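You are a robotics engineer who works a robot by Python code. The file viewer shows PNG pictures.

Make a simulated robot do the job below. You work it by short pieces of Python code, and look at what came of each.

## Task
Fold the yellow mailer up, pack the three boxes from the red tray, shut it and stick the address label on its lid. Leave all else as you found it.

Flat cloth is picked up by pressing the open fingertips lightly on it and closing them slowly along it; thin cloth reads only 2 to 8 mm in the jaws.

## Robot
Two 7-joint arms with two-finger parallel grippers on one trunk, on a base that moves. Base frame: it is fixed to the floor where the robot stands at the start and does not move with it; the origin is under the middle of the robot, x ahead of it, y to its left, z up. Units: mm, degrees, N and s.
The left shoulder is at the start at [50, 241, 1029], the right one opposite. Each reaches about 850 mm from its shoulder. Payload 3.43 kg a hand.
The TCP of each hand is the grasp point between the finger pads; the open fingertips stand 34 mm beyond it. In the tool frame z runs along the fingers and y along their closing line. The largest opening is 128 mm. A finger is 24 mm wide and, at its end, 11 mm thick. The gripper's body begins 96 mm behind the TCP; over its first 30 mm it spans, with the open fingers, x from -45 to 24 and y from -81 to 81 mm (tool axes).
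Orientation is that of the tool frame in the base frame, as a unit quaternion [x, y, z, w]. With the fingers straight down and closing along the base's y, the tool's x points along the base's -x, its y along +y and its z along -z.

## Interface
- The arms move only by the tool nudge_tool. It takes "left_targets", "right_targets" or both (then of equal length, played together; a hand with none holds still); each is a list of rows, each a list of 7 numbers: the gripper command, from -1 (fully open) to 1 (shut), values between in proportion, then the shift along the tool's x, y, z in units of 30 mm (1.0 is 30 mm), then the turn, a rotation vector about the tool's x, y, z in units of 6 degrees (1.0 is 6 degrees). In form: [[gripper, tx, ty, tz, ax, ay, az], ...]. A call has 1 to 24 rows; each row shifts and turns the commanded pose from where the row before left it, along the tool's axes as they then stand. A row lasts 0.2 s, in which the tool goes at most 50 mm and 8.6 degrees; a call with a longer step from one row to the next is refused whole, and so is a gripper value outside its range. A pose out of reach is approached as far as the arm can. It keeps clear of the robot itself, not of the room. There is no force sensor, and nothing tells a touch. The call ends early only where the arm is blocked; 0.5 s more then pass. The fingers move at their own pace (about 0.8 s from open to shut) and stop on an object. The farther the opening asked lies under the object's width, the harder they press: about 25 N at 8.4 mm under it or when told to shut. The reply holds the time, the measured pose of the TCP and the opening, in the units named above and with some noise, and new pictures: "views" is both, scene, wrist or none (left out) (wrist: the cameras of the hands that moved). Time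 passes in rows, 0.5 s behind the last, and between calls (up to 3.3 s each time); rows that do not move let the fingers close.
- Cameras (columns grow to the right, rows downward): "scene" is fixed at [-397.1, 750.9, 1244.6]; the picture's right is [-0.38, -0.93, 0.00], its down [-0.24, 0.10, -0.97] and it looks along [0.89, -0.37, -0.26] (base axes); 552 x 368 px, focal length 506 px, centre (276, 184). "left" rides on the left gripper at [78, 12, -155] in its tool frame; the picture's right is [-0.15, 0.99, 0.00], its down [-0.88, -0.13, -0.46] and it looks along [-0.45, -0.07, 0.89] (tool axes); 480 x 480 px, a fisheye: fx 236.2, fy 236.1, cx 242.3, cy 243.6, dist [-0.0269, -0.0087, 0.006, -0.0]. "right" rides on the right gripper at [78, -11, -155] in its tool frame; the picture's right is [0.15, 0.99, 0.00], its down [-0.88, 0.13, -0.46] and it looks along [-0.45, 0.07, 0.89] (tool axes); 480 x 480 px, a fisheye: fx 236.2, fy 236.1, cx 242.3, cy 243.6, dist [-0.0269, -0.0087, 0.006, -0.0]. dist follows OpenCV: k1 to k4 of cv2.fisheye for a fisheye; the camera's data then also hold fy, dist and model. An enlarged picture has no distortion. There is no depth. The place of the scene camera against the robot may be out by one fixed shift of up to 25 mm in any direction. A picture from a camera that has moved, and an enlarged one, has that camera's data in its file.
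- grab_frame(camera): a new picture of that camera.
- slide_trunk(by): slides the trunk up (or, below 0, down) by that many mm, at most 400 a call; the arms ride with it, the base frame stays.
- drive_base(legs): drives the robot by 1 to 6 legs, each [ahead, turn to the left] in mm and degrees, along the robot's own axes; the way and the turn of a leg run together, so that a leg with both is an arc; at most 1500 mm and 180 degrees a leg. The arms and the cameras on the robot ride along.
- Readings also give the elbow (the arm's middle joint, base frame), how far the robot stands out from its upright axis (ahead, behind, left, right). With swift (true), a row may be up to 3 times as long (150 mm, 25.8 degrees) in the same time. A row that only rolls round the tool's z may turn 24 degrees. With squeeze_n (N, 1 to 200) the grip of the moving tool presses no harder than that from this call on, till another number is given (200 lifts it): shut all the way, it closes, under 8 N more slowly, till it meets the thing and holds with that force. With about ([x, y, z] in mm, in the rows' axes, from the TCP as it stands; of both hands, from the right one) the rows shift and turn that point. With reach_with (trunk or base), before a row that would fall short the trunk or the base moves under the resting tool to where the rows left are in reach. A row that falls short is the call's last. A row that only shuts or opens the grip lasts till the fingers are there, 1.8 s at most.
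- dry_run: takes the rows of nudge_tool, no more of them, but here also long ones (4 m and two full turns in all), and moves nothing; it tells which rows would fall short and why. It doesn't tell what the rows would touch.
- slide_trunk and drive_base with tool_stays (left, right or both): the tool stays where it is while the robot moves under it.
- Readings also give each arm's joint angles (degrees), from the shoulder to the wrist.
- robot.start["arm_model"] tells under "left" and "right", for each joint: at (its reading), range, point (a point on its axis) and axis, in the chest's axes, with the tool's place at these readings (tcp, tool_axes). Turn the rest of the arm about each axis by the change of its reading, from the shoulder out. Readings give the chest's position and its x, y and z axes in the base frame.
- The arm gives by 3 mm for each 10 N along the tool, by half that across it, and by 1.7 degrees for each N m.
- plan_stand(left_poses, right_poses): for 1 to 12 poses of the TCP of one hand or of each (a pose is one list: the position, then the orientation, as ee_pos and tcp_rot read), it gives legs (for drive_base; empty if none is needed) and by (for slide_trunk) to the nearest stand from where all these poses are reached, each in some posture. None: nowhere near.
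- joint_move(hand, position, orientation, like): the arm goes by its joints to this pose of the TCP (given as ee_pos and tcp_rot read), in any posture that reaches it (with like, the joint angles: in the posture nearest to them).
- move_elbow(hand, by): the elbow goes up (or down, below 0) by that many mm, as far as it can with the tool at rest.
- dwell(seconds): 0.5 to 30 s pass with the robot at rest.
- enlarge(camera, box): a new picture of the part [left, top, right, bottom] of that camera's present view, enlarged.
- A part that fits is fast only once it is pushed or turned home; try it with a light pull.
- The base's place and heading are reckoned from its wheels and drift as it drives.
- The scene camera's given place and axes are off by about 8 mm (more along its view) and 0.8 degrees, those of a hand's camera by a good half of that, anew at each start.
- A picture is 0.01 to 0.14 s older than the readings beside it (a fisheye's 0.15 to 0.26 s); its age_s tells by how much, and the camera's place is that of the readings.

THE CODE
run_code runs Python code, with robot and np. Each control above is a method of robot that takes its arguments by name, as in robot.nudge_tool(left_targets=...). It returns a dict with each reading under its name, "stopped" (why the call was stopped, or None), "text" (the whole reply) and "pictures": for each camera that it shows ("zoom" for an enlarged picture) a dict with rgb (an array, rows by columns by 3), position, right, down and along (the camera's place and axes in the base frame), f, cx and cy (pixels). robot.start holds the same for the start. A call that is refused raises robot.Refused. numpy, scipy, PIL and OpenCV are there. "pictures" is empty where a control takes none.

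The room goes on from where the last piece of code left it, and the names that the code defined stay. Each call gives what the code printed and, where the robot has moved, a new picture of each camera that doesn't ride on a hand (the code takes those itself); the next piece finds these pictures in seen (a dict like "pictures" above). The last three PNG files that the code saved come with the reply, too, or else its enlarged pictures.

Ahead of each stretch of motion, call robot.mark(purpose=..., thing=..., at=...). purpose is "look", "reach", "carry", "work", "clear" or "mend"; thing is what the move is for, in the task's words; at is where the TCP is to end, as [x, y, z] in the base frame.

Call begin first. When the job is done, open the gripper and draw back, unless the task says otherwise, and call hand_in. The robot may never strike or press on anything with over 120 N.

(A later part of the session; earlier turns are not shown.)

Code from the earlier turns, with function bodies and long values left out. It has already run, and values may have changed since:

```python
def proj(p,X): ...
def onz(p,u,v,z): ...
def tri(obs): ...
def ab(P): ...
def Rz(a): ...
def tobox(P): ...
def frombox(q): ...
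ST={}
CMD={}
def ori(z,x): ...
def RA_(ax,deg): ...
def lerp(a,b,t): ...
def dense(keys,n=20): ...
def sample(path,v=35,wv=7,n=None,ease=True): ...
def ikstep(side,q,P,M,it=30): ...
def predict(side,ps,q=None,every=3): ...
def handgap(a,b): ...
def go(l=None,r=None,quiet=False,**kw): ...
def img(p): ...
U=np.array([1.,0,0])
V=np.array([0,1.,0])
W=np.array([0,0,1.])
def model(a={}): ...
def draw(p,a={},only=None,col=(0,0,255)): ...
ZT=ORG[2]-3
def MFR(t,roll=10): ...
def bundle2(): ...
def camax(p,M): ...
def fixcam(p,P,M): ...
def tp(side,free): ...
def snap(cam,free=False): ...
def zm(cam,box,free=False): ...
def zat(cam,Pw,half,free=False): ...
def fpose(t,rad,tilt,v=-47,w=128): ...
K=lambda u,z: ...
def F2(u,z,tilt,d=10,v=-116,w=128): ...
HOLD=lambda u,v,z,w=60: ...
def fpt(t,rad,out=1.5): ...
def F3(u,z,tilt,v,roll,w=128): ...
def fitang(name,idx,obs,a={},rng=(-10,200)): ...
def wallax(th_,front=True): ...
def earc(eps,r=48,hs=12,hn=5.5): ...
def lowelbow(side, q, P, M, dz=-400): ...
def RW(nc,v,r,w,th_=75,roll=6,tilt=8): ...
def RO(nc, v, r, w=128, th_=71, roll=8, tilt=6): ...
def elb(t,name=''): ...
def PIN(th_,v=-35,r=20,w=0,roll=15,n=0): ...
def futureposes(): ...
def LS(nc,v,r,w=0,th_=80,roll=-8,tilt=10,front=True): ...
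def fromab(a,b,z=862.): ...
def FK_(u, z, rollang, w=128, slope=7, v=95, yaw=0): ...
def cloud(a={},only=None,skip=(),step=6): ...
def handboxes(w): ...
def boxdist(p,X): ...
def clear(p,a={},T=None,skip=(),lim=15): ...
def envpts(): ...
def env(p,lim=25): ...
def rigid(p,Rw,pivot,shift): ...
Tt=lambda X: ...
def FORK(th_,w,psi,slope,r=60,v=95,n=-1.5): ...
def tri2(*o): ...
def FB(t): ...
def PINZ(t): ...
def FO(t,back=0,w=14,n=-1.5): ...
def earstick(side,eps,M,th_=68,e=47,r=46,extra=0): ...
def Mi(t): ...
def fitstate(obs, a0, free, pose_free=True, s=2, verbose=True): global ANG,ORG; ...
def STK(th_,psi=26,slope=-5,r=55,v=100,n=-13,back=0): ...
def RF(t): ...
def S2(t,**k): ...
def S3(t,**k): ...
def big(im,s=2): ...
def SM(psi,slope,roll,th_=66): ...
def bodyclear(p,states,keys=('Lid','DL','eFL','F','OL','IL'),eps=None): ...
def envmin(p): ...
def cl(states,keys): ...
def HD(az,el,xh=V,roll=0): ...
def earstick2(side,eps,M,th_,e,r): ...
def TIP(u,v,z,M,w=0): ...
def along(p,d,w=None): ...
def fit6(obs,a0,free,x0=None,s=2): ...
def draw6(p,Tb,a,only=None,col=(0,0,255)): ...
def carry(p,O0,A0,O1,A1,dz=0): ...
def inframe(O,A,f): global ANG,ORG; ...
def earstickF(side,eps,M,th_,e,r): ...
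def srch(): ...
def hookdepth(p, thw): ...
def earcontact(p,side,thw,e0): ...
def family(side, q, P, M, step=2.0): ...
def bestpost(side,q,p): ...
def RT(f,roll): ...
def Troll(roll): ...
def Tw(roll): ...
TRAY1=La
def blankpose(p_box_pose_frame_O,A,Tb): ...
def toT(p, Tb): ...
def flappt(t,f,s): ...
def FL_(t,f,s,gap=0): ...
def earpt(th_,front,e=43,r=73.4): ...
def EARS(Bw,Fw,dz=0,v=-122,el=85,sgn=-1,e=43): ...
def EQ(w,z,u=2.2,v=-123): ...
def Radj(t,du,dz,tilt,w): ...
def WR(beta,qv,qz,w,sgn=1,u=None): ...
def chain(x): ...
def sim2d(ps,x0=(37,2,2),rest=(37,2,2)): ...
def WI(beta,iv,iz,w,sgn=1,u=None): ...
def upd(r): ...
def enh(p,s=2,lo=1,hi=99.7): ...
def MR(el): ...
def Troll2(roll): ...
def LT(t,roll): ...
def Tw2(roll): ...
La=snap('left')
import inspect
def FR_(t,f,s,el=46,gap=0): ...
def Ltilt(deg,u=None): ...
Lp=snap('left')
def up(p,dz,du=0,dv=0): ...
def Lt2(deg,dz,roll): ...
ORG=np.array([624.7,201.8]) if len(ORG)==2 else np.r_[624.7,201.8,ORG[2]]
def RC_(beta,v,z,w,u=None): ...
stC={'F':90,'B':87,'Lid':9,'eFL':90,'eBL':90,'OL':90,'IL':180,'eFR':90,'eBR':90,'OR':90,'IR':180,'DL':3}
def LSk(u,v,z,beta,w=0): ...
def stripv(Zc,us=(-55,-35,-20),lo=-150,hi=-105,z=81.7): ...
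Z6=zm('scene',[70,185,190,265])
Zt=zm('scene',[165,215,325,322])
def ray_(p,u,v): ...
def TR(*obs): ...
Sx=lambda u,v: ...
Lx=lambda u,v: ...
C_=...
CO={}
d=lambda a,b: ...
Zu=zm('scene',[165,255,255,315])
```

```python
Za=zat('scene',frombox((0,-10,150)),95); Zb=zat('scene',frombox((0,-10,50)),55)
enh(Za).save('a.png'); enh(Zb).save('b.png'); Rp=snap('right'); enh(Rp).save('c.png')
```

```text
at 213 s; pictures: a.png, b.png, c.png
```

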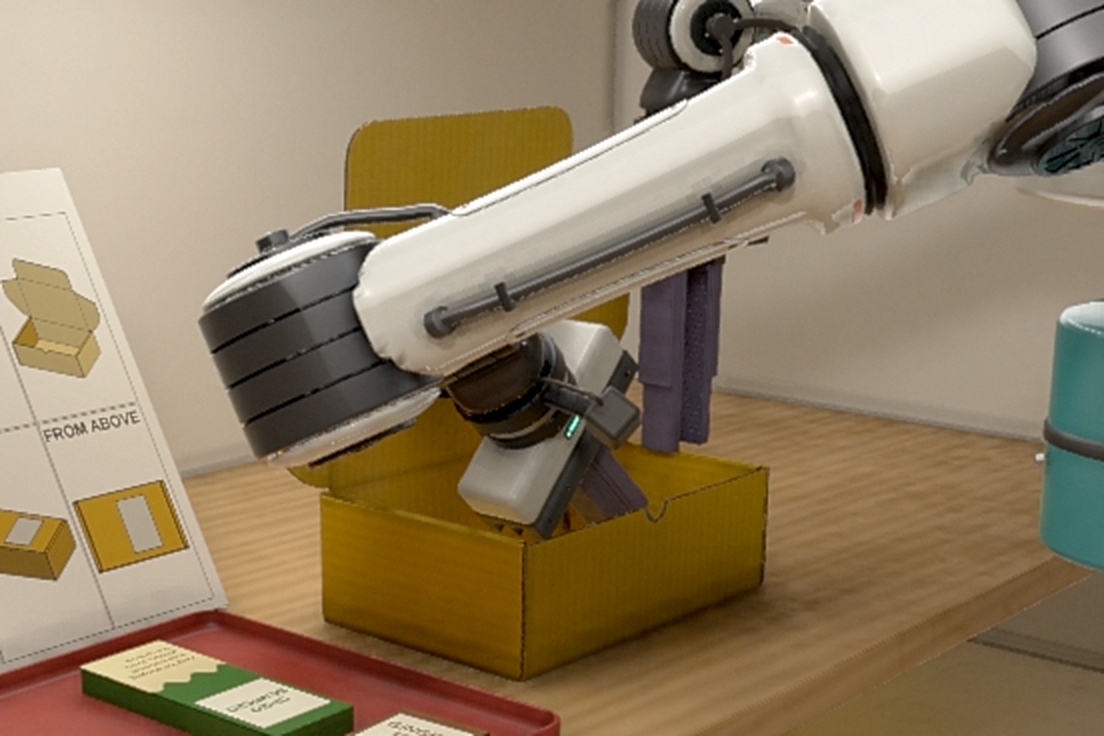

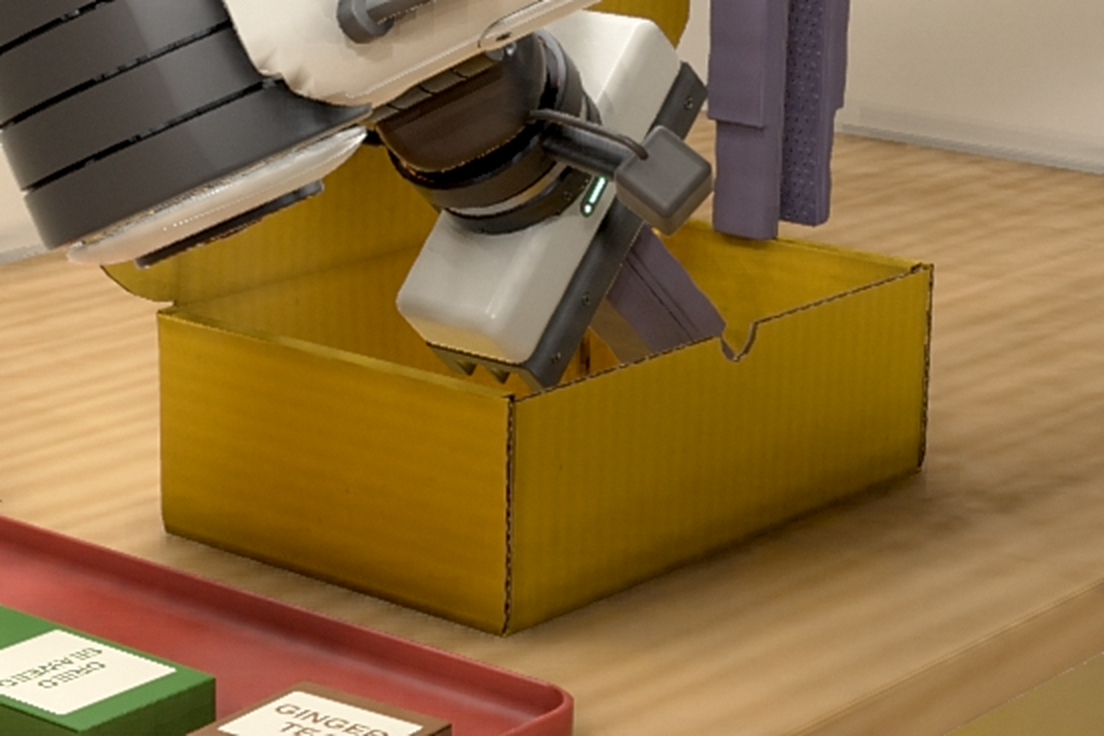

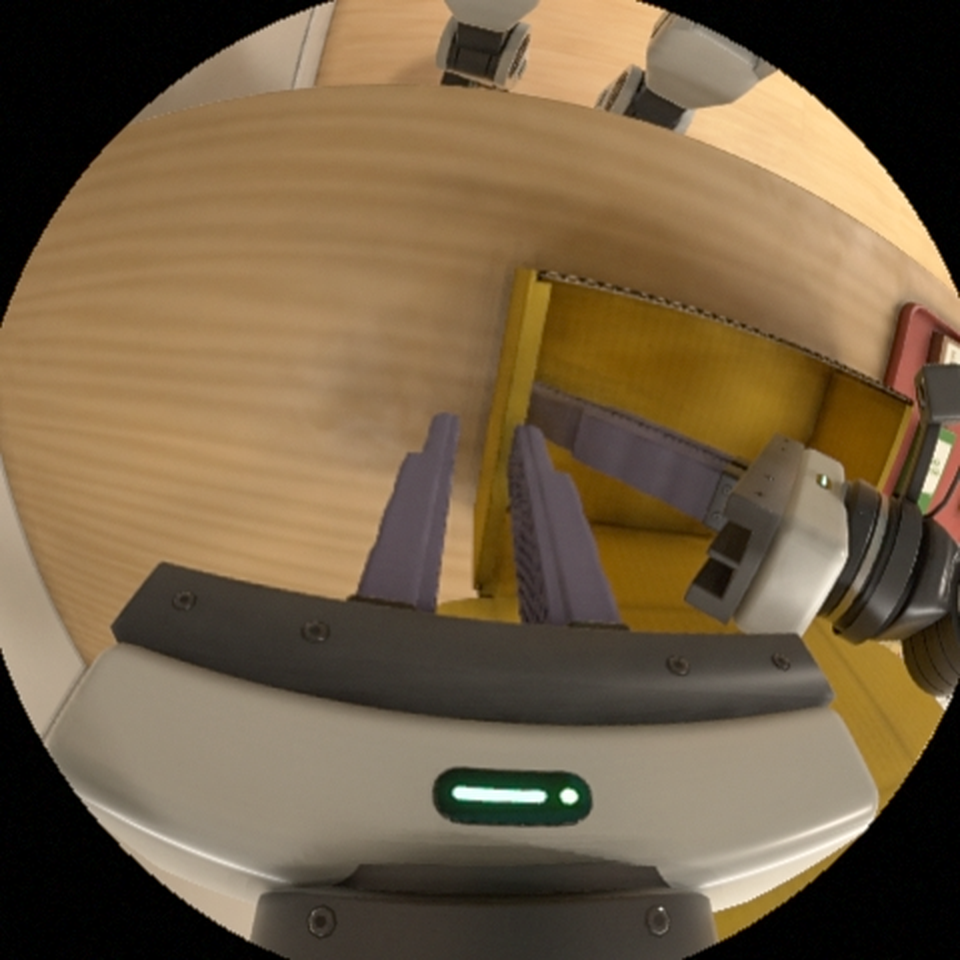

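```python
obs=[('F',2,Zb,515,397),('F',3,Zb,511,630),('F',1,Zb,925,268),('F',0,Zb,917,468),('base',2,Zb,168,527),('T',3,Za,372,121),('T',2,Za,556,106),('F',1,Rp,536,273),('F',2,Rp,908,402),('B',1,Rp,482,596)]
Tb,stb,xb=fit6(obs,stC,['F','B','Lid'])
print(np.round(tobox(np.r_[xb[:2],ZT+xb[2]]),1))
```

```text
x [630.9 191.4   0.8  24.3   0.3   0.3] ab [652. -97.   0.] {'F': 90.5, 'B': 83.0, 'Lid': 11.2, 'eFL': 90, 'eBL': 90, 'OL': 90, 'IL': 180, 'eFR': 90, 'eBR': 90, 'OR': 90, 'IR': 180, 'DL': 3} 
 res [-0.1 -0.2  0.6  0.3 -0.7 -1.1 -0.6  1.2 -0.3  0.1 -2.7 -0.   2.3 -0.2  0.4  0.8  0.9 -1.6 -2.4 -0.3]
[  1.3 -12.    0.8]
at 213 s; pictures: none, as the robot has not moved
```

```python
ORG=np.array([630.9,191.4]) if len(ORG)==2 else np.r_[630.9,191.4,ORG[2]]; ANG=24.3
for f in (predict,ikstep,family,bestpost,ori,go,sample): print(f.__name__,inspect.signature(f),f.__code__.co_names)
print(type(ST),list(ST.keys()) if isinstance(ST,dict) else ST)
BW=85.
def HH(Bw=None):
    b=np.radians(BW if Bw is None else Bw); return np.array([76.5+78*np.cos(b),0,1.5+78*np.sin(b)])
def lidax(phi):
    f=np.radians(phi); return np.array([-np.cos(f),0,np.sin(f)]),np.array([-np.sin(f),0,-np.cos(f)])
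def FK(sgn,phi,th,s,d,alpha,w,gam=0,off=0,cam=1):
    es,n=lidax(phi); t=np.radians(th); ed=sgn*V*np.cos(t)+n*np.sin(t); en=-sgn*V*np.sin(t)+n*np.cos(t)
    a,g=np.radians(alpha),np.radians(gam); h=np.cos(a)*es+np.sin(a)*ed; x=(np.cos(a)*ed-np.sin(a)*es)*cam
    h=h*np.cos(g)-en*np.sin(g)
    P=HH()+s*es+sgn*110*V+d*ed+off*en
    return TIP(P[0],P[1],P[2],ori(-h,x),w)
for sgn,side,cam in((1,'left',1),(-1,'right',-1)):
    ks=[CMD[side],FK(sgn,86,0,160,70,30,30,cam=cam),FK(sgn,86,0,104,44,30,10,cam=cam),FK(sgn,86,30,104,44,27,10,cam=cam),FK(sgn,86,60,104,44,24,10,cam=cam),FK(sgn,86,93,104,44,20,10,cam=cam),FK(sgn,70,93,104,44,5,10,cam=cam),FK(sgn,55,93,104,44,-8,10,cam=cam),FK(sgn,45,93,104,44,-15,10,cam=cam)]
    q=None
    for a_,b_ in zip(ks[:-1],ks[1:]):
        ps=[lerp(a_,b_,t) for t in np.linspace(0.1,1,10)]
        q=predict(side,ps,q=q,every=100)
```

```text
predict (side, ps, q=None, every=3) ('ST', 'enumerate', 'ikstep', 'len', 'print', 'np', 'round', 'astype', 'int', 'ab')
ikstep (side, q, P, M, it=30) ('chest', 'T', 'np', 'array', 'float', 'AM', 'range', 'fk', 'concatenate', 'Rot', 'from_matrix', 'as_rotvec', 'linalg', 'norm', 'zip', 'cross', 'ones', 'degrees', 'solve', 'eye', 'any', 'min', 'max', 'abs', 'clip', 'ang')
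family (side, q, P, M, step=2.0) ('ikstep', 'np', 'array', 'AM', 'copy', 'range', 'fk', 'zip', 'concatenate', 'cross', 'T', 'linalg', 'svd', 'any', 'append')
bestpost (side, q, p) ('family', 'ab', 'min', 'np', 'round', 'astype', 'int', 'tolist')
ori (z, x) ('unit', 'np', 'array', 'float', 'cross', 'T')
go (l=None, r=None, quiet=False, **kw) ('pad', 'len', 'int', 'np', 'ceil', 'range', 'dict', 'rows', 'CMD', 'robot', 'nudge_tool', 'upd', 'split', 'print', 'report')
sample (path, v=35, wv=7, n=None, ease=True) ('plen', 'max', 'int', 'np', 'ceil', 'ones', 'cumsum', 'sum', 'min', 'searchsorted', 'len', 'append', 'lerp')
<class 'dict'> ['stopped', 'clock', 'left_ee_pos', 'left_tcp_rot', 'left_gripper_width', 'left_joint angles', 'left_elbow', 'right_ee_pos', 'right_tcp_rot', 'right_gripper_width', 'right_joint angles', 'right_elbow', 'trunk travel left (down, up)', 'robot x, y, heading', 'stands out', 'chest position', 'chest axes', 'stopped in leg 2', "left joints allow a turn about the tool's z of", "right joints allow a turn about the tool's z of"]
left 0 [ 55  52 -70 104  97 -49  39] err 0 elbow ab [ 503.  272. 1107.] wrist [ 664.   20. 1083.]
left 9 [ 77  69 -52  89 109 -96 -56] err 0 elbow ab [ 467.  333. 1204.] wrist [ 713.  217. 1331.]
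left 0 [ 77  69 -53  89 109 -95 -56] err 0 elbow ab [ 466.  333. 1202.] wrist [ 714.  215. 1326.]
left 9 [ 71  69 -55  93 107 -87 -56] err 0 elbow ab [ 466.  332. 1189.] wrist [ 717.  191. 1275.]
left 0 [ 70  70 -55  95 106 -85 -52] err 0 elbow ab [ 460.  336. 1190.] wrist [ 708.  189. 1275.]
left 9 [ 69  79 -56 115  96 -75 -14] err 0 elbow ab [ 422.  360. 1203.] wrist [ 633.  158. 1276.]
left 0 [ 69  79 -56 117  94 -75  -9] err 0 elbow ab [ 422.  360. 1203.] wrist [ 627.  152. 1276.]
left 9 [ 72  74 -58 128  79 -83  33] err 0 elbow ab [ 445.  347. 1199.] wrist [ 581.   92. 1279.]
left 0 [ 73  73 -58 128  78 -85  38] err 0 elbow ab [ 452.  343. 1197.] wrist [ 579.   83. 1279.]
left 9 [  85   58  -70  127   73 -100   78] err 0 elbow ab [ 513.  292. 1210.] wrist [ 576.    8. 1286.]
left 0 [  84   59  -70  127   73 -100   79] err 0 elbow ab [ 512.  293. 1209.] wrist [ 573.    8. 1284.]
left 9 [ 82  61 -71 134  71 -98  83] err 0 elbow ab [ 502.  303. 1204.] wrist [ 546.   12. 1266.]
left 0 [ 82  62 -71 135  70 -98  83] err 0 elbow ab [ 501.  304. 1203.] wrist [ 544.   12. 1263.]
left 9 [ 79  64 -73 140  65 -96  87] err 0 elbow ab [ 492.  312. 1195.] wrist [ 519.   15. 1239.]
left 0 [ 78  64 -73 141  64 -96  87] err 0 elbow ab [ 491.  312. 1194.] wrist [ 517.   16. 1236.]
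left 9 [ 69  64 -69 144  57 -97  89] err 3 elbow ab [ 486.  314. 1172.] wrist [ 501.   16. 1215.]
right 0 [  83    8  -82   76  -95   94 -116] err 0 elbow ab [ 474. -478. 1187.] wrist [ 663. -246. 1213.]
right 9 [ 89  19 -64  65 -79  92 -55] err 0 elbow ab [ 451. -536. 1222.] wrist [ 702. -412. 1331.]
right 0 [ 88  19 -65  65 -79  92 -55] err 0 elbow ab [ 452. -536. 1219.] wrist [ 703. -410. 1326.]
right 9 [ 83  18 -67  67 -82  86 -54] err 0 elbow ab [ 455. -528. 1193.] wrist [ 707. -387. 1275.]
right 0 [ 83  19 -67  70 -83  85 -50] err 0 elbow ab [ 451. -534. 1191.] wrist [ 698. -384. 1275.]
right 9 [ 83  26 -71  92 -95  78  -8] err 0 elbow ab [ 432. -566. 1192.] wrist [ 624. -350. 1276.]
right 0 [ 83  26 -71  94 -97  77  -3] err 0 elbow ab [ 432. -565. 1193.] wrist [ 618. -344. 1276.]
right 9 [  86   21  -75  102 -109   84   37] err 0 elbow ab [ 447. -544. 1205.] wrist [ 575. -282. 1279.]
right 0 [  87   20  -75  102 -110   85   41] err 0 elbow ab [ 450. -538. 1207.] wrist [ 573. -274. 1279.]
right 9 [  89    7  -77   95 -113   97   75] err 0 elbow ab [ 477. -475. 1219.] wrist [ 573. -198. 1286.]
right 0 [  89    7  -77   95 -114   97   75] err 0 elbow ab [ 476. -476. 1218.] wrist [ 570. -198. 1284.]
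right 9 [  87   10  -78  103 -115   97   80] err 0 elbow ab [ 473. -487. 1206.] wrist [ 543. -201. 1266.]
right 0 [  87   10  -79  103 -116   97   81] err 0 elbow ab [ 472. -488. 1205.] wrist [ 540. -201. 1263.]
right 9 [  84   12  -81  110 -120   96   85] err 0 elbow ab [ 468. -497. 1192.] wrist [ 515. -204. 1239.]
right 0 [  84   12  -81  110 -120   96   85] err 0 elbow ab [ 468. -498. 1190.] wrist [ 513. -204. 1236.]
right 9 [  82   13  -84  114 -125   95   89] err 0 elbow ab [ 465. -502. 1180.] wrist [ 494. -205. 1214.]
at 213 s; pictures: none, as the robot has not moved
```

```python
stC={'F':90,'B':85,'Lid':9,'eFL':90,'eBL':90,'OL':90,'IL':180,'eFR':90,'eBR':90,'OR':90,'IR':180,'DL':3}
def TA(a,b,z,yaw=0,w=0,leanb=0,leana=0):
    M_=Rz(25.3+yaw)@RA_(V,leana)@RA_(U,-leanb)@ori(-W,-U)
    return (fromab(a,b,ZT+z)-M_[:,2]*34,M_,float(w))
print(np.round(fromab(600,100,5)),np.round(ab(TA(600,100,50)[0])),np.round(TA(600,100,50,leanb=20)[1][:,2],2))
def tipb(p): return np.round(tobox(p[0]+p[1][:,2]*34),1)
print(tipb(CMD['left']),tipb(CMD['right']))
sa,sb=665.3,178.7; syaw=0.6
lk=[CMD['left'],LSk(-1,-97,17,47.5),LSk(0,-84,26,46),LSk(0,-52,55,41),LSk(-2,10,94,28,20),LSk(0,90,118,12,55),LSk(5,190,112,3,80),TA(sa,sb-8,65,syaw,84),TA(sa,sb,35,syaw,84),TA(sa,sb,8.5,syaw,84)]
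lp=sample(dense(lk),v=38,wv=7)
RWAIT=FK(-1,86,0,158,72,30,30,off=6,cam=-1)
r0=CMD['right']
rk=[r0,up(r0,24),TIP(-5,-150,150,HD(-90,80,-U)@Rz(25),26),TIP(20,-180,225,HD(-90,66,-U)@Rz(65),30),RWAIT]
rp=sample(dense(rk),n=len(lp))
print(len(lp))
for a_,b_ in zip(lp,rp): print(tipb(a_),clear(a_,stC,lim=10),{k:round(v) for k,v in envmin(a_).items() if v<25},'|',tipb(b_),clear(b_,stC,lim=15),round(handgap(a_,b_)))
predict('left',lp,every=4); predict('right',rp,every=4)
```

```text
[500. 347.   5.] [600. 100. 943.] [ 0.15 -0.31 -0.94]
[  -1.2 -105.5   13. ] [  -1.1 -131.5   68. ]
14
[ -0.3 -88.   23.3] [] {'table': 15} | [  -1.1 -131.5   89.4] ['OR/f+ 9', 'IR/f+ 9'] 34
[  0.  -60.1  47.6] [] {} | [  -2.4 -136.4  107.5] [] 48
[ -0.7 -29.3  69.2] [] {} | [  -3.6 -141.8  124.1] [] 64
[-1.8  3.3 89.7] [] {} | [  -4.6 -147.1  140.9] [] 87
[ -1.3  36.9 101.8] [] {} | [  -3.1 -152.5  156.2] [] 117
[ -0.5  71.  112.1] [] {} | [   1.1 -158.   169.9] [] 148
[  0.9 107.2 116.9] [] {} | [   5.6 -163.5  183.6] [] 186
[  2.8 146.1 114.5] [] {} | [  10.2 -169.   197.4] [] 230
[  4.7 185.  112.3] [] {} | [  15.  -174.5  211.3] [] 265
[  6.3 218.   95. ] [] {} | [  20.2 -180.   225.1] [] 301
[  7.7 250.1  75.6] [] {} | [  34.9 -180.5  228.7] [] 334
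[  8.4 271.8  48.7] [] {} | [  49.8 -181.2  232.4] [] 359
[  8.3 275.5  21.4] [] {'table': 21, 'tray': 1} | [  61.  -181.7  235.1] [] 367
[  8.3 275.5   8.5] [] {'table': 8, 'tray': -3} | [  66.3 -182.   236.4] [] 368
left 0 [ 54  51 -71 104  94 -46  50] err 0 elbow ab [ 502.  269. 1100.] wrist [ 654.   11. 1068.]
left 4 [ 72  60 -70 113  94 -77  62] err 0 elbow ab [ 500.  300. 1175.] wrist [ 653.   44. 1210.]
left 8 [ 79  70 -72 111  91 -95  53] err 0 elbow ab [ 468.  332. 1200.] wrist [ 660.  104. 1241.]
left 12 [ 69  78 -79 106  83 -82  41] err 0 elbow ab [ 427.  357. 1193.] wrist [ 665.  179. 1150.]
left 13 [ 68  78 -79 105  82 -80  41] err 0 elbow ab [ 428.  356. 1190.] wrist [ 665.  179. 1138.]
right 0 [  85    7  -83   79  -96   95 -120] err 0 elbow ab [ 476. -473. 1193.] wrist [ 649. -228. 1218.]
right 4 [ 86  17 -74  84 -89  96 -96] err 0 elbow ab [ 458. -523. 1205.] wrist [ 647. -301. 1280.]
right 8 [ 88  21 -67  78 -81  96 -75] err 0 elbow ab [ 446. -546. 1215.] wrist [ 666. -370. 1322.]
right 12 [ 88  21 -65  68 -79  92 -56] err 0 elbow ab [ 447. -544. 1219.] wrist [ 694. -412. 1329.]
right 13 [ 88  21 -65  67 -79  92 -54] err 0 elbow ab [ 448. -543. 1219.] wrist [ 697. -414. 1329.]
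at 213 s; pictures: none, as the robot has not moved
```

```python
robot.mark(purpose='reach',thing='dried seaweed box',at=[float(x) for x in lp[-1][0]])
go(lp,rp)
Lq=snap('left'); enh(Lq).save('a.png')
Zs_=zat('scene',fromab(640,100,ZT+60),85); enh(Zs_).save('b.png')
Rq=snap('right'); enh(Rq).save('c.png')
```

```text
left tcp box [  9.71 274.96  40.77] off [ 1.4  -0.5  -1.73] rot off [-0.11  0.02 -0.02] w 84.4 q [ 67  78 -79 106  82 -81  41] elbow ab [ 428.  358. 1187.]
right tcp box [  63.72 -200.05  267.67] off [-0.51 -1.05  1.89] rot off [-0.14 -0.07  0.25] w 30.0 q [ 88  21 -63  68 -79  93 -53] elbow ab [ 450. -541. 1214.]
t 217.4 chest [228.5, -48.6, 1216.8]
at 217 s; pictures: scene, a.png, b.png, c.png
```

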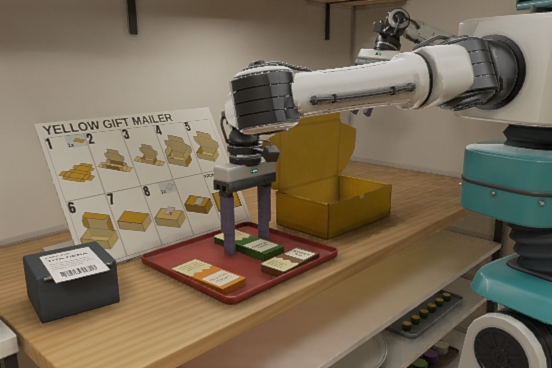

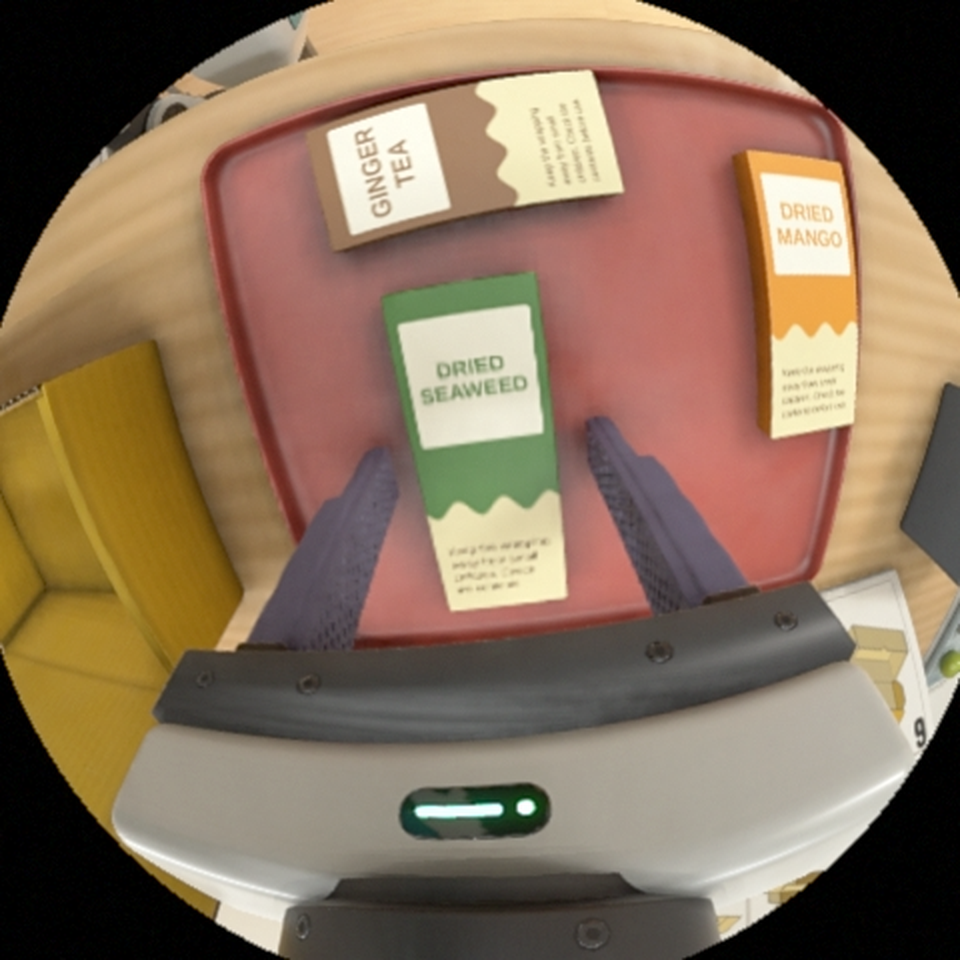

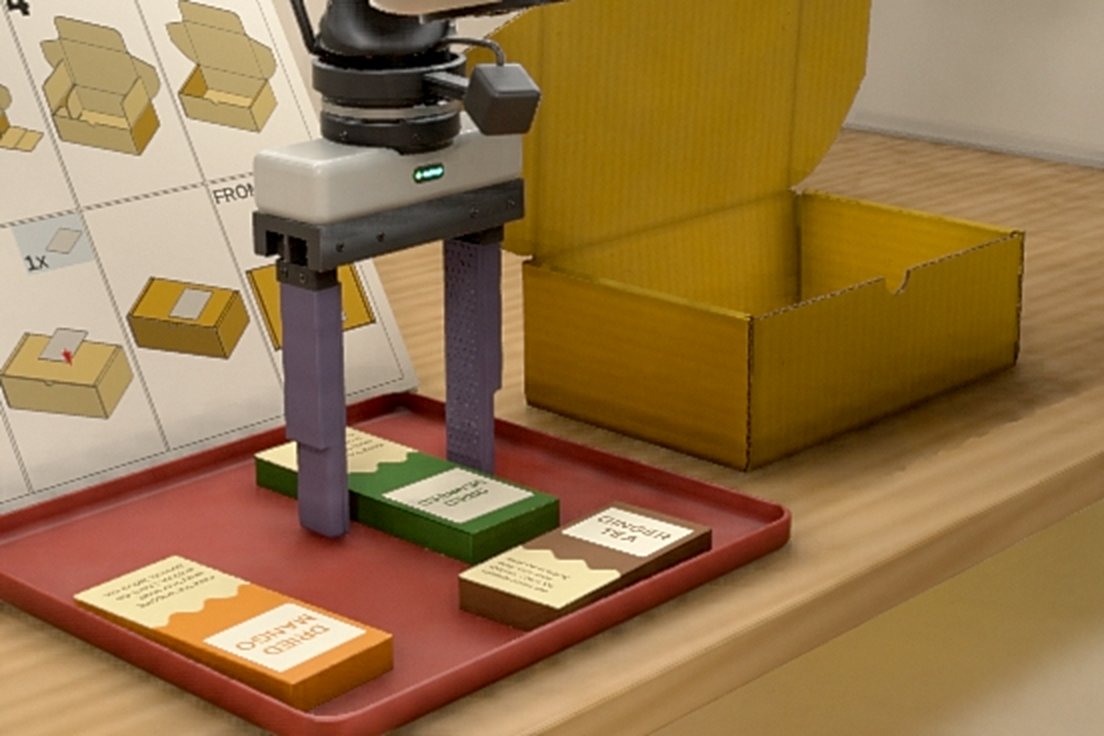

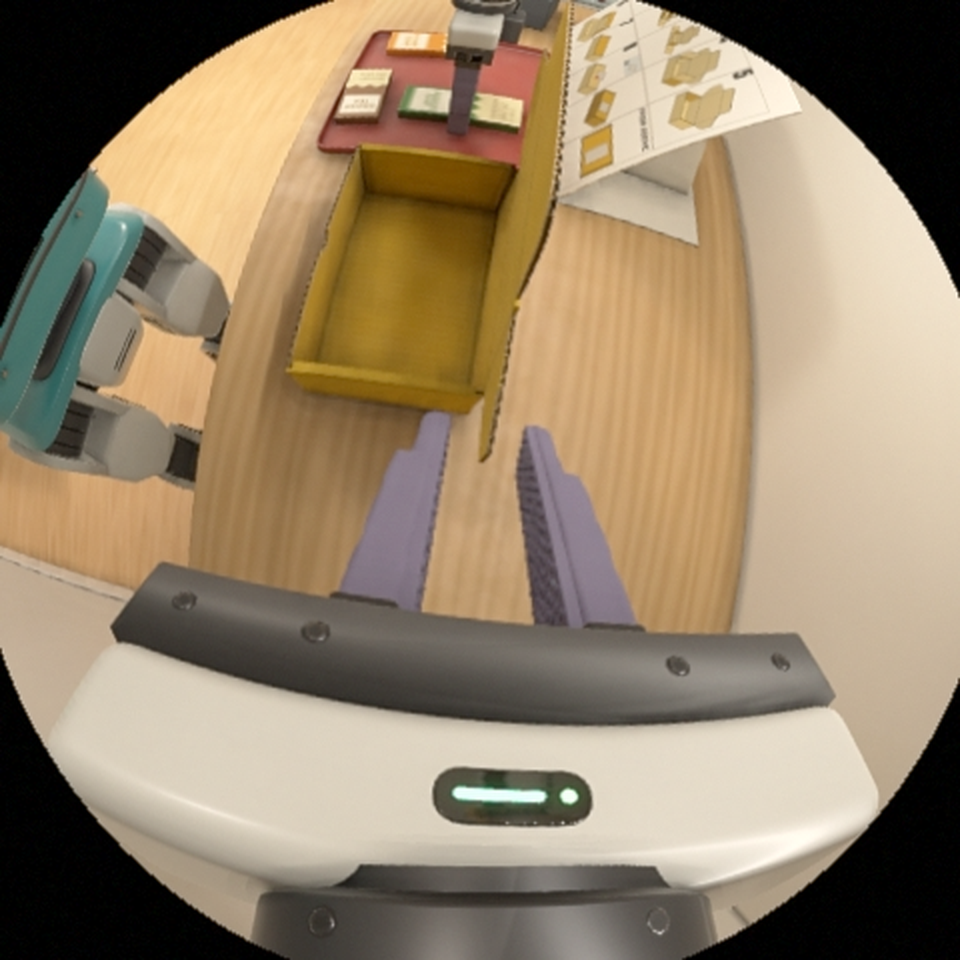

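```python
obs=[('B',1,Zs_,796,190),('DR',4,Zs_,866,62),('F',2,Zs_,752,319),('F',1,Zs_,1019,234),('F',3,Zs_,749,466),('F',0,Zs_,1014,362),('base',2,Zs_,529,401),('DR',5,Rq,485,460),('Lid',1,Rq,519,305),('F',1,Rq,294,367),('F',2,Rq,357,150)]
Tb,stb,xb=fit6(obs,stC,['F','B','Lid','DR'])
print(np.round(tobox(np.r_[xb[:2],ZT+xb[2]]),1), np.round(model(stb)['Lid'],1).tolist())
for nm,px in (('seaweed',[(383,295),(536,272),(567,597),(451,611)]),('ginger',[(307,131),(592,69),(624,192),(336,251)]),('mango',[(748,151),(841,161),(854,424),(772,438)])):
    c=np.array([ab(onz(Lq,u/2,v/2,ZT+20.3))[:2] for u,v in px]); print(nm,np.round(c,1).tolist(),np.round(c.mean(0),1))
print(np.round(ab(np.array(ST['left_ee_pos'])),1))
def BX(u,v,z,yaw=0,w=0,leana=0,leanb=0): return TIP(u,v,z,Rz(yaw)@RA_(V,leana)@RA_(U,-leanb)@ori(-W,-U),w) if False else TIP(u,v,z,RA_(V,leana)@RA_(U,-leanb)@Rz(yaw)@ori(-W,-U),w)
c0=(CMD['left'][0],CMD['left'][1],0.)
lk=[c0,up(c0,30),BX(-8,255,85,-18),BX(-24,190,108,-50),BX(-27,110,108,-78),BX(-25,35,106,-90),BX(-21,4,92,-90),BX(-19,0,55,-90),BX(-19,0,6,-90)]
lp=sample(dense(lk),v=36,wv=8)
print(len(lp))
for a_ in lp:
    p=(a_[0],a_[1],58.); print(tipb(p),clear(p,stb,lim=12),round(handgap(p,CMD['right'])))
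predict('left',lp,every=4)
```

```text
x [635.4 189.    0.6  24.2  -0.4  -0.3] ab [ 655. -101.    0.] {'F': 89.7, 'B': 86.2, 'Lid': 7.5, 'eFL': 90, 'eBL': 90, 'OL': 90, 'IL': 180, 'eFR': 90, 'eBR': 90, 'OR': 90, 'IR': 180, 'DL': 3, 'DR': 1.8} 
 res [ 0.1 -1.9  0.9  4.2  1.2  0.5 -0.1 -2.   1.   2.  -1.4  0.4 -0.  -0.8  1.8 -2.9 -0.6  1.6 -1.8  0.8  3.9 -1.5]
[ 3.1 -4.   0.6] [[81.7, -110.0, 79.3], [72.0, -110.0, 228.5], [72.0, 110.0, 228.5], [81.7, 110.0, 79.3]]
seaweed [[591.0, 149.5], [591.1, 206.3], [741.0, 207.0], [741.5, 149.1]] [666.2 178. ]
ginger [[516.3, 130.3], [507.5, 239.9], [561.9, 243.4], [569.9, 134.6]] [538.9 187.1]
mango [[540.0, 301.8], [534.8, 357.6], [666.2, 365.9], [668.9, 309.8]] [602.5 333.8]
[666.7 178.2 899.8]
18
[  8.3 275.5  27.8] [] 366
[  3.8 269.8  51.3] [] 357
[ -2.7 261.7  69.8] [] 344
[ -8.7 252.2  86. ] [] 333
[-12.6 236.3  91.6] [] 318
[-16.5 220.5  97.2] [] 306
[-20.4 204.7 102.8] [] 297
[-24.1 188.4 108. ] [] 290
[-24.9 166.1 108. ] [] 279
[-25.7 143.9 108. ] [] 270
[-26.6 121.6 108. ] [] 255
[-26.6  93.3 107.6] ['T/housing 11'] 227
[-25.6  58.2 106.6] ['T/housing 11'] 189
[-23.6  24.3 101.2] ['T/housing 11'] 151
[-20.3   2.6  79.5] ['Lid/rail 10', 'T/housing 10'] 129
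[-19.   -0.   44.6] ['Lid/housing 11', 'T/housing 10'] 127
[-19.   -0.   18.3] ['F/f-thick 11'] 130
[-19.  -0.   6.] ['base/f- 3', 'F/f-thick 11'] 133
left 0 [ 69  79 -78 107  84 -84  42] err 0 elbow ab [ 427.  359. 1192.] wrist [ 665.  179. 1157.]
left 4 [ 76  77 -73 115  88 -94  22] err 0 elbow ab [ 435.  356. 1201.] wrist [ 644.  140. 1221.]
left 8 [ 79  68 -73 119  89 -98   4] err 0 elbow ab [ 479.  326. 1196.] wrist [ 630.   70. 1237.]
left 12 [  80   48  -75  115   88 -100   -9] err 0 elbow ab [ 549.  248. 1185.] wrist [ 628.  -38. 1236.]
left 16 [ 73  37 -82 107  76 -91 -10] err 0 elbow ab [ 567.  197. 1144.] wrist [ 633.  -96. 1147.]
left 17 [ 72  37 -83 106  75 -90 -10] err 0 elbow ab [ 566.  197. 1139.] wrist [ 633.  -96. 1135.]
at 217 s; pictures: none, as the robot has not moved
```

```python
robot.mark(purpose='reach',thing='dried seaweed box',at=[float(x) for x in c0[0]])
go([c0],None,squeeze_n=12)
assert 50<ST['left_gripper_width']<62
robot.mark(purpose='carry',thing='dried seaweed box',at=[float(x) for x in lp[-1][0]])
go(lp[:14]+[BX(-22,6,92,-90)],None)
Lq=snap('left'); big(draw(Lq,stb),2).save('a.png')
Zs_=zat('scene',frombox((0,0,90)),70); enh(Zs_).save('b.png')
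Rq=zat('right',frombox((0,0,90)),100); enh(Rq).save('c.png')
```

```text
left tcp box [  9.75 275.06  40.87] off [ 1.44 -0.41 -1.63] rot off [-0.11  0.02 -0.02] w 57.1 q [ 68  78 -79 106  82 -81  41] elbow ab [ 428.  358. 1187.]
right tcp box [  63.86 -200.    267.57] off [-0.38 -1.    1.79] rot off [-0.14 -0.07  0.25] w 30.0 q [ 88  21 -63  68 -79  93 -53] elbow ab [ 450. -541. 1214.]
t 219.5 chest [228.5, -48.6, 1216.8]
left tcp box [-21.35   4.48 125.27] off [ 0.65 -1.52 -0.73] rot off [-0.13 -0.22  0.2 ] w 57.0 q [ 81  38 -78 110  85 -98  -8] elbow ab [ 572.  199. 1179.]
right tcp box [  63.81 -199.86  267.67] off [-0.43 -0.86  1.89] rot off [-0.14 -0.07  0.25] w 30.0 q [ 88  21 -63  68 -79  93 -53] elbow ab [ 450. -541. 1214.]
t 223.0 chest [228.5, -48.5, 1216.8]
at 223 s; pictures: scene, a.png, b.png, c.png
```

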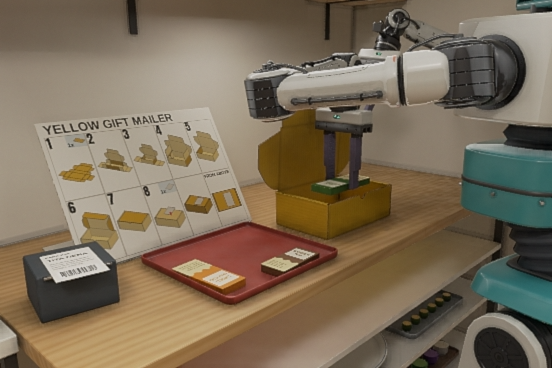

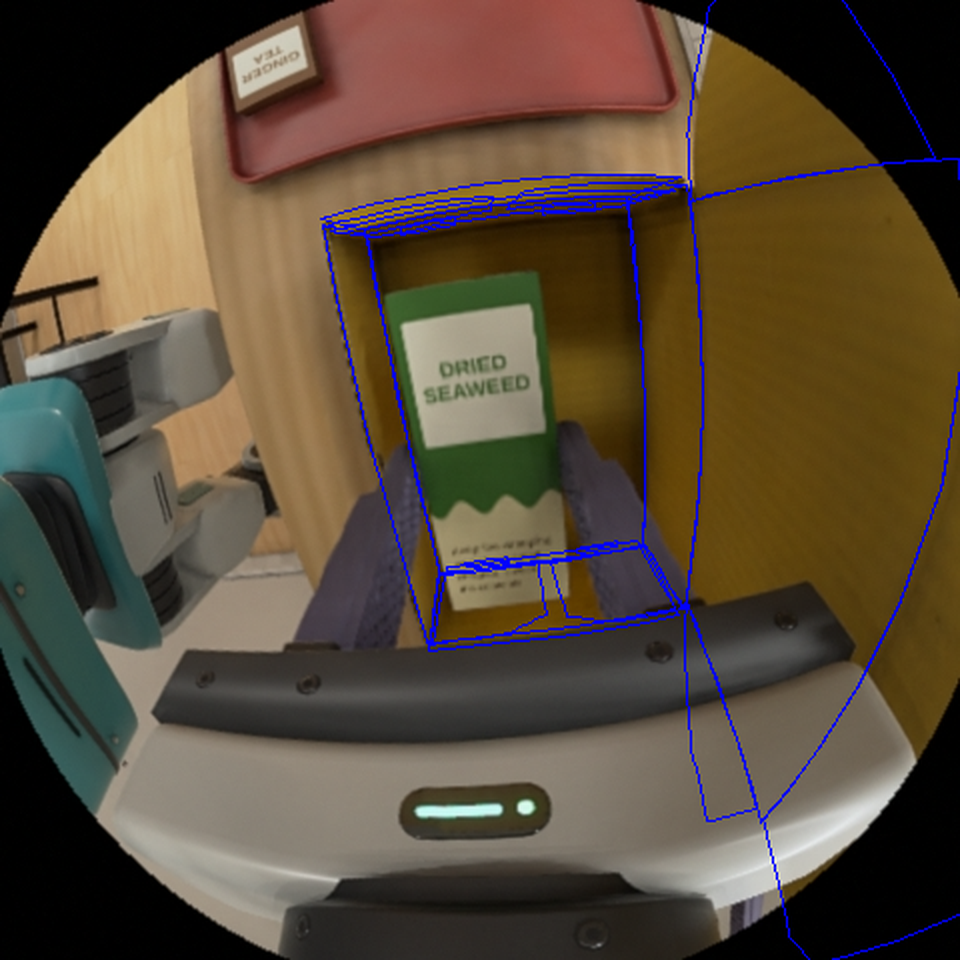

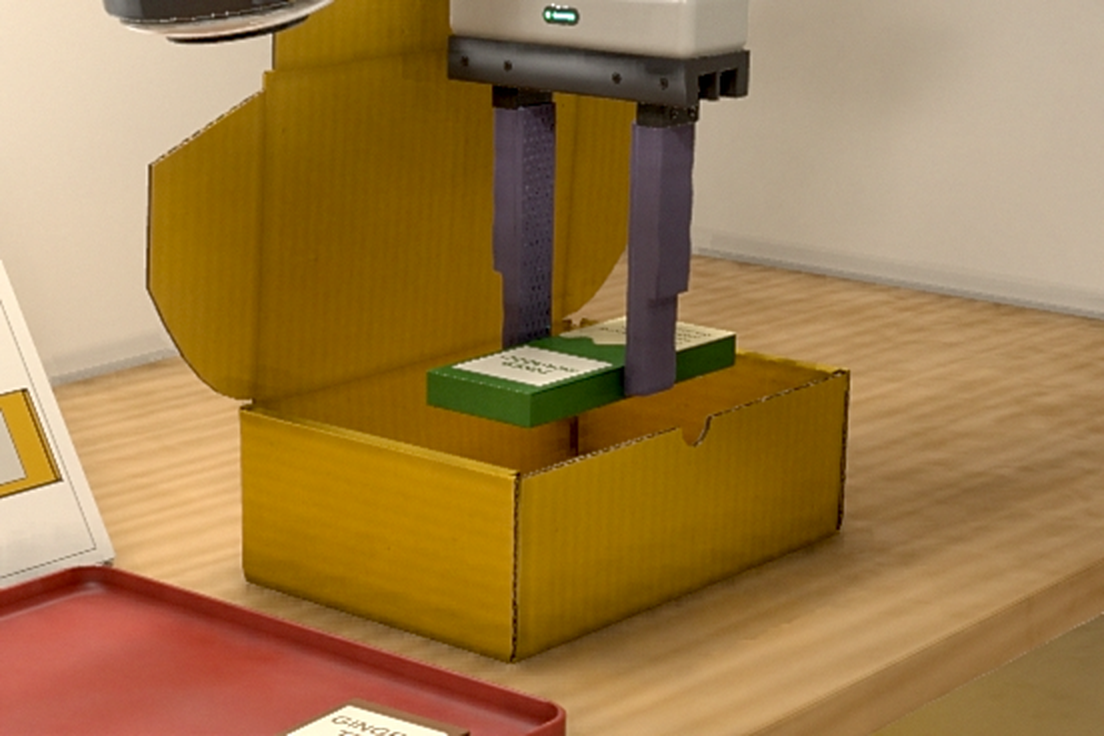

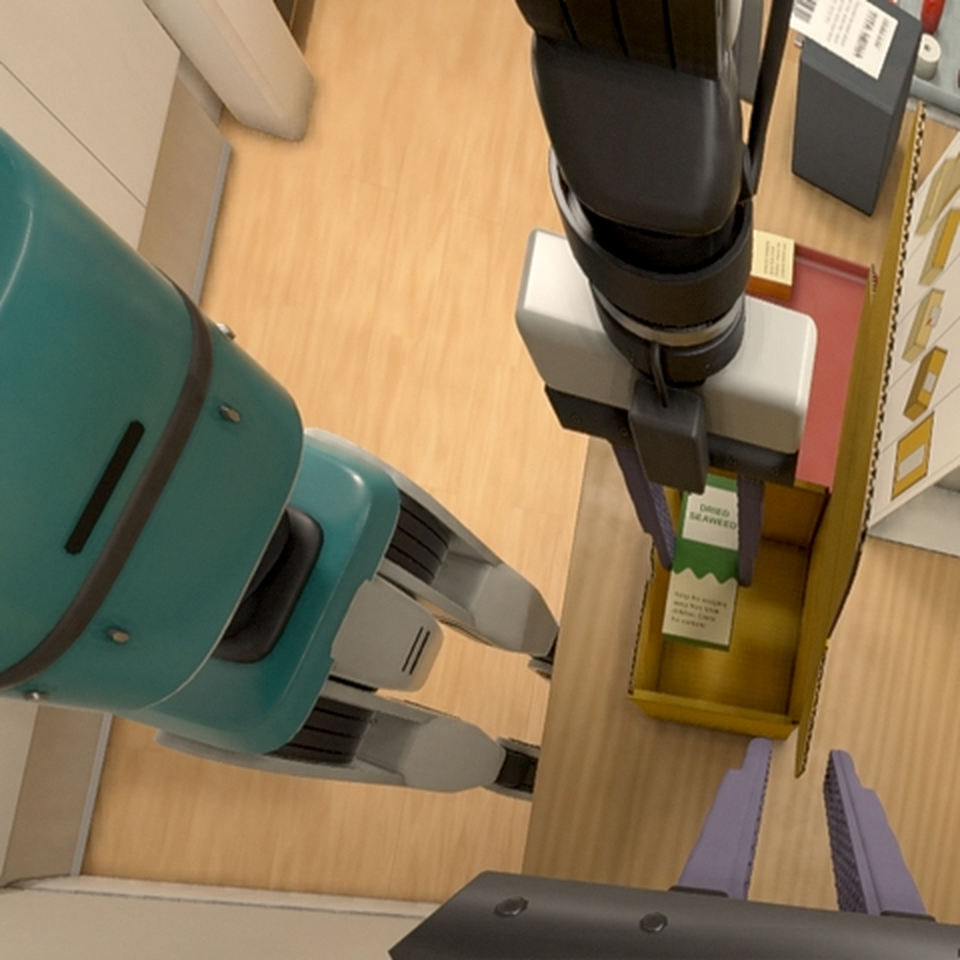

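```python
dn=sample(dense([CMD['left'],BX(-20,1.5,60,-90),BX(-19.5,1,5.5,-90)]),n=6)
gy=4.4; ga,gb=538.9-5*np.cos(np.radians(gy)),187.1-5*np.sin(np.radians(gy))
GG=lambda z,w,db=0:TA(ga-(z-12)*0.1,gb+db,z,gy,w,leana=-10)
rel=[BX(-19.5,1,5.5,-90,61),BX(-19.5,1,5.5,-90,66),BX(-19.5,1,7,-90,66)]
lk=[rel[-1],BX(-20,1,50,-90,66),BX(-22,12,98,-88,66),BX(-45,85,116,-62,85),BX(-85,185,108,-25,115,leana=-6),GG(62,128,-10),GG(34,128),GG(9.8,128)]
lp=sample(dense(lk),v=40,wv=8)
print(len(lp),[c for p in lp for c in clear(p,stb,lim=8)])
predict('left',lp,every=4)
for p in lp[-4:]: print(np.round(ab(p[0]+p[1][:,2]*34)-[0,0,ZT],1),p[2])
```

```text
17 ['F/f-thick 6']
left 0 [ 75  38 -83 108  78 -92 -10] err 0 elbow ab [ 568.  199. 1153.] wrist [ 632.  -95. 1158.]
left 4 [  81   49  -76  118   89 -100    9] err 0 elbow ab [ 546.  253. 1189.] wrist [ 616.  -35. 1239.]
left 8 [ 79  70 -73 132  89 -96  34] err 0 elbow ab [ 469.  334. 1199.] wrist [ 568.   53. 1240.]
left 12 [ 73  96 -76 144  81 -83  52] err 0 elbow ab [ 344.  388. 1225.] wrist [ 509.  137. 1209.]
left 13 [ 68 103 -75 144  79 -77  55] err 6 elbow ab [ 312.  392. 1240.] wrist [ 499.  161. 1196.]
left 14 [ 62 108 -78 144  75 -70  58] err 5 elbow ab [ 290.  391. 1255.] wrist [ 489.  179. 1176.]
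left 16 [ 58 105 -84 142  65 -63  61] err 0 elbow ab [ 304.  391. 1251.] wrist [ 487.  183. 1135.]
[536.7 160.4  70.6] 125.57183268996484
[529.9 180.3  51.9] 128.0
[532.8 186.7  23.5] 128.0
[534.1 186.7   9.8] 128.0
at 223 s; pictures: none, as the robot has not moved
```

```python
ga,gb=538.9-7*np.cos(np.radians(gy)),187.1-7*np.sin(np.radians(gy))
GG=lambda z,w,db=0,la=-5:TA(ga,gb+db,z,gy,w,leana=la)
lk=[rel[-1],BX(-20,1,50,-90,66),BX(-22,12,98,-88,66),BX(-45,85,116,-62,85),BX(-85,185,106,-25,115,leana=-1),GG(60,128,-10,-3),GG(34,128,0,-4.5),GG(9.5,128)]
lp=sample(dense(lk),v=40,wv=8)
q=predict('left',lp,every=100)
robot.mark(purpose='carry',thing='dried seaweed box',at=[float(x) for x in dn[-1][0]])
go([(p[0],p[1],0.) for p in dn]+[(dn[-1][0],dn[-1][1],0.)],None,quiet=True)
robot.mark(purpose='reach',thing='ginger tea box',at=[float(x) for x in lp[-1][0]])
go(rel+lp,None)
Lq=snap('left'); enh(Lq).save('a.png')
Zs_=zat('scene',fromab(600,100,ZT+60),85); enh(Zs_).save('b.png')
Rq=zat('right',frombox((0,0,30)),60); enh(Rq).save('c.png')
```

```text
left 0 [ 75  38 -83 108  78 -92 -10] err 0 elbow ab [ 568.  199. 1153.] wrist [ 632.  -95. 1158.]
left 16 [ 65 102 -88 138  72 -69  57] err 0 elbow ab [ 314.  392. 1237.] wrist [ 508.  185. 1138.]
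left tcp box [-128.02  279.99   42.37] off [ 0.11 -0.73 -1.  ] rot off [ 0.21 -0.02 -0.12] w 128.0 q [ 61 102 -84 138  72 -68  57] elbow ab [ 318.  389. 1242.]
right tcp box [  63.71 -199.82  267.77] off [-0.52 -0.82  1.99] rot off [-0.14 -0.07  0.25] w 30.0 q [ 88  21 -63  68 -79  93 -53] elbow ab [ 450. -541. 1214.]
t 229.8 chest [227.7, -48.9, 1217.8]
at 230 s; pictures: scene, a.png, b.png, c.png
```

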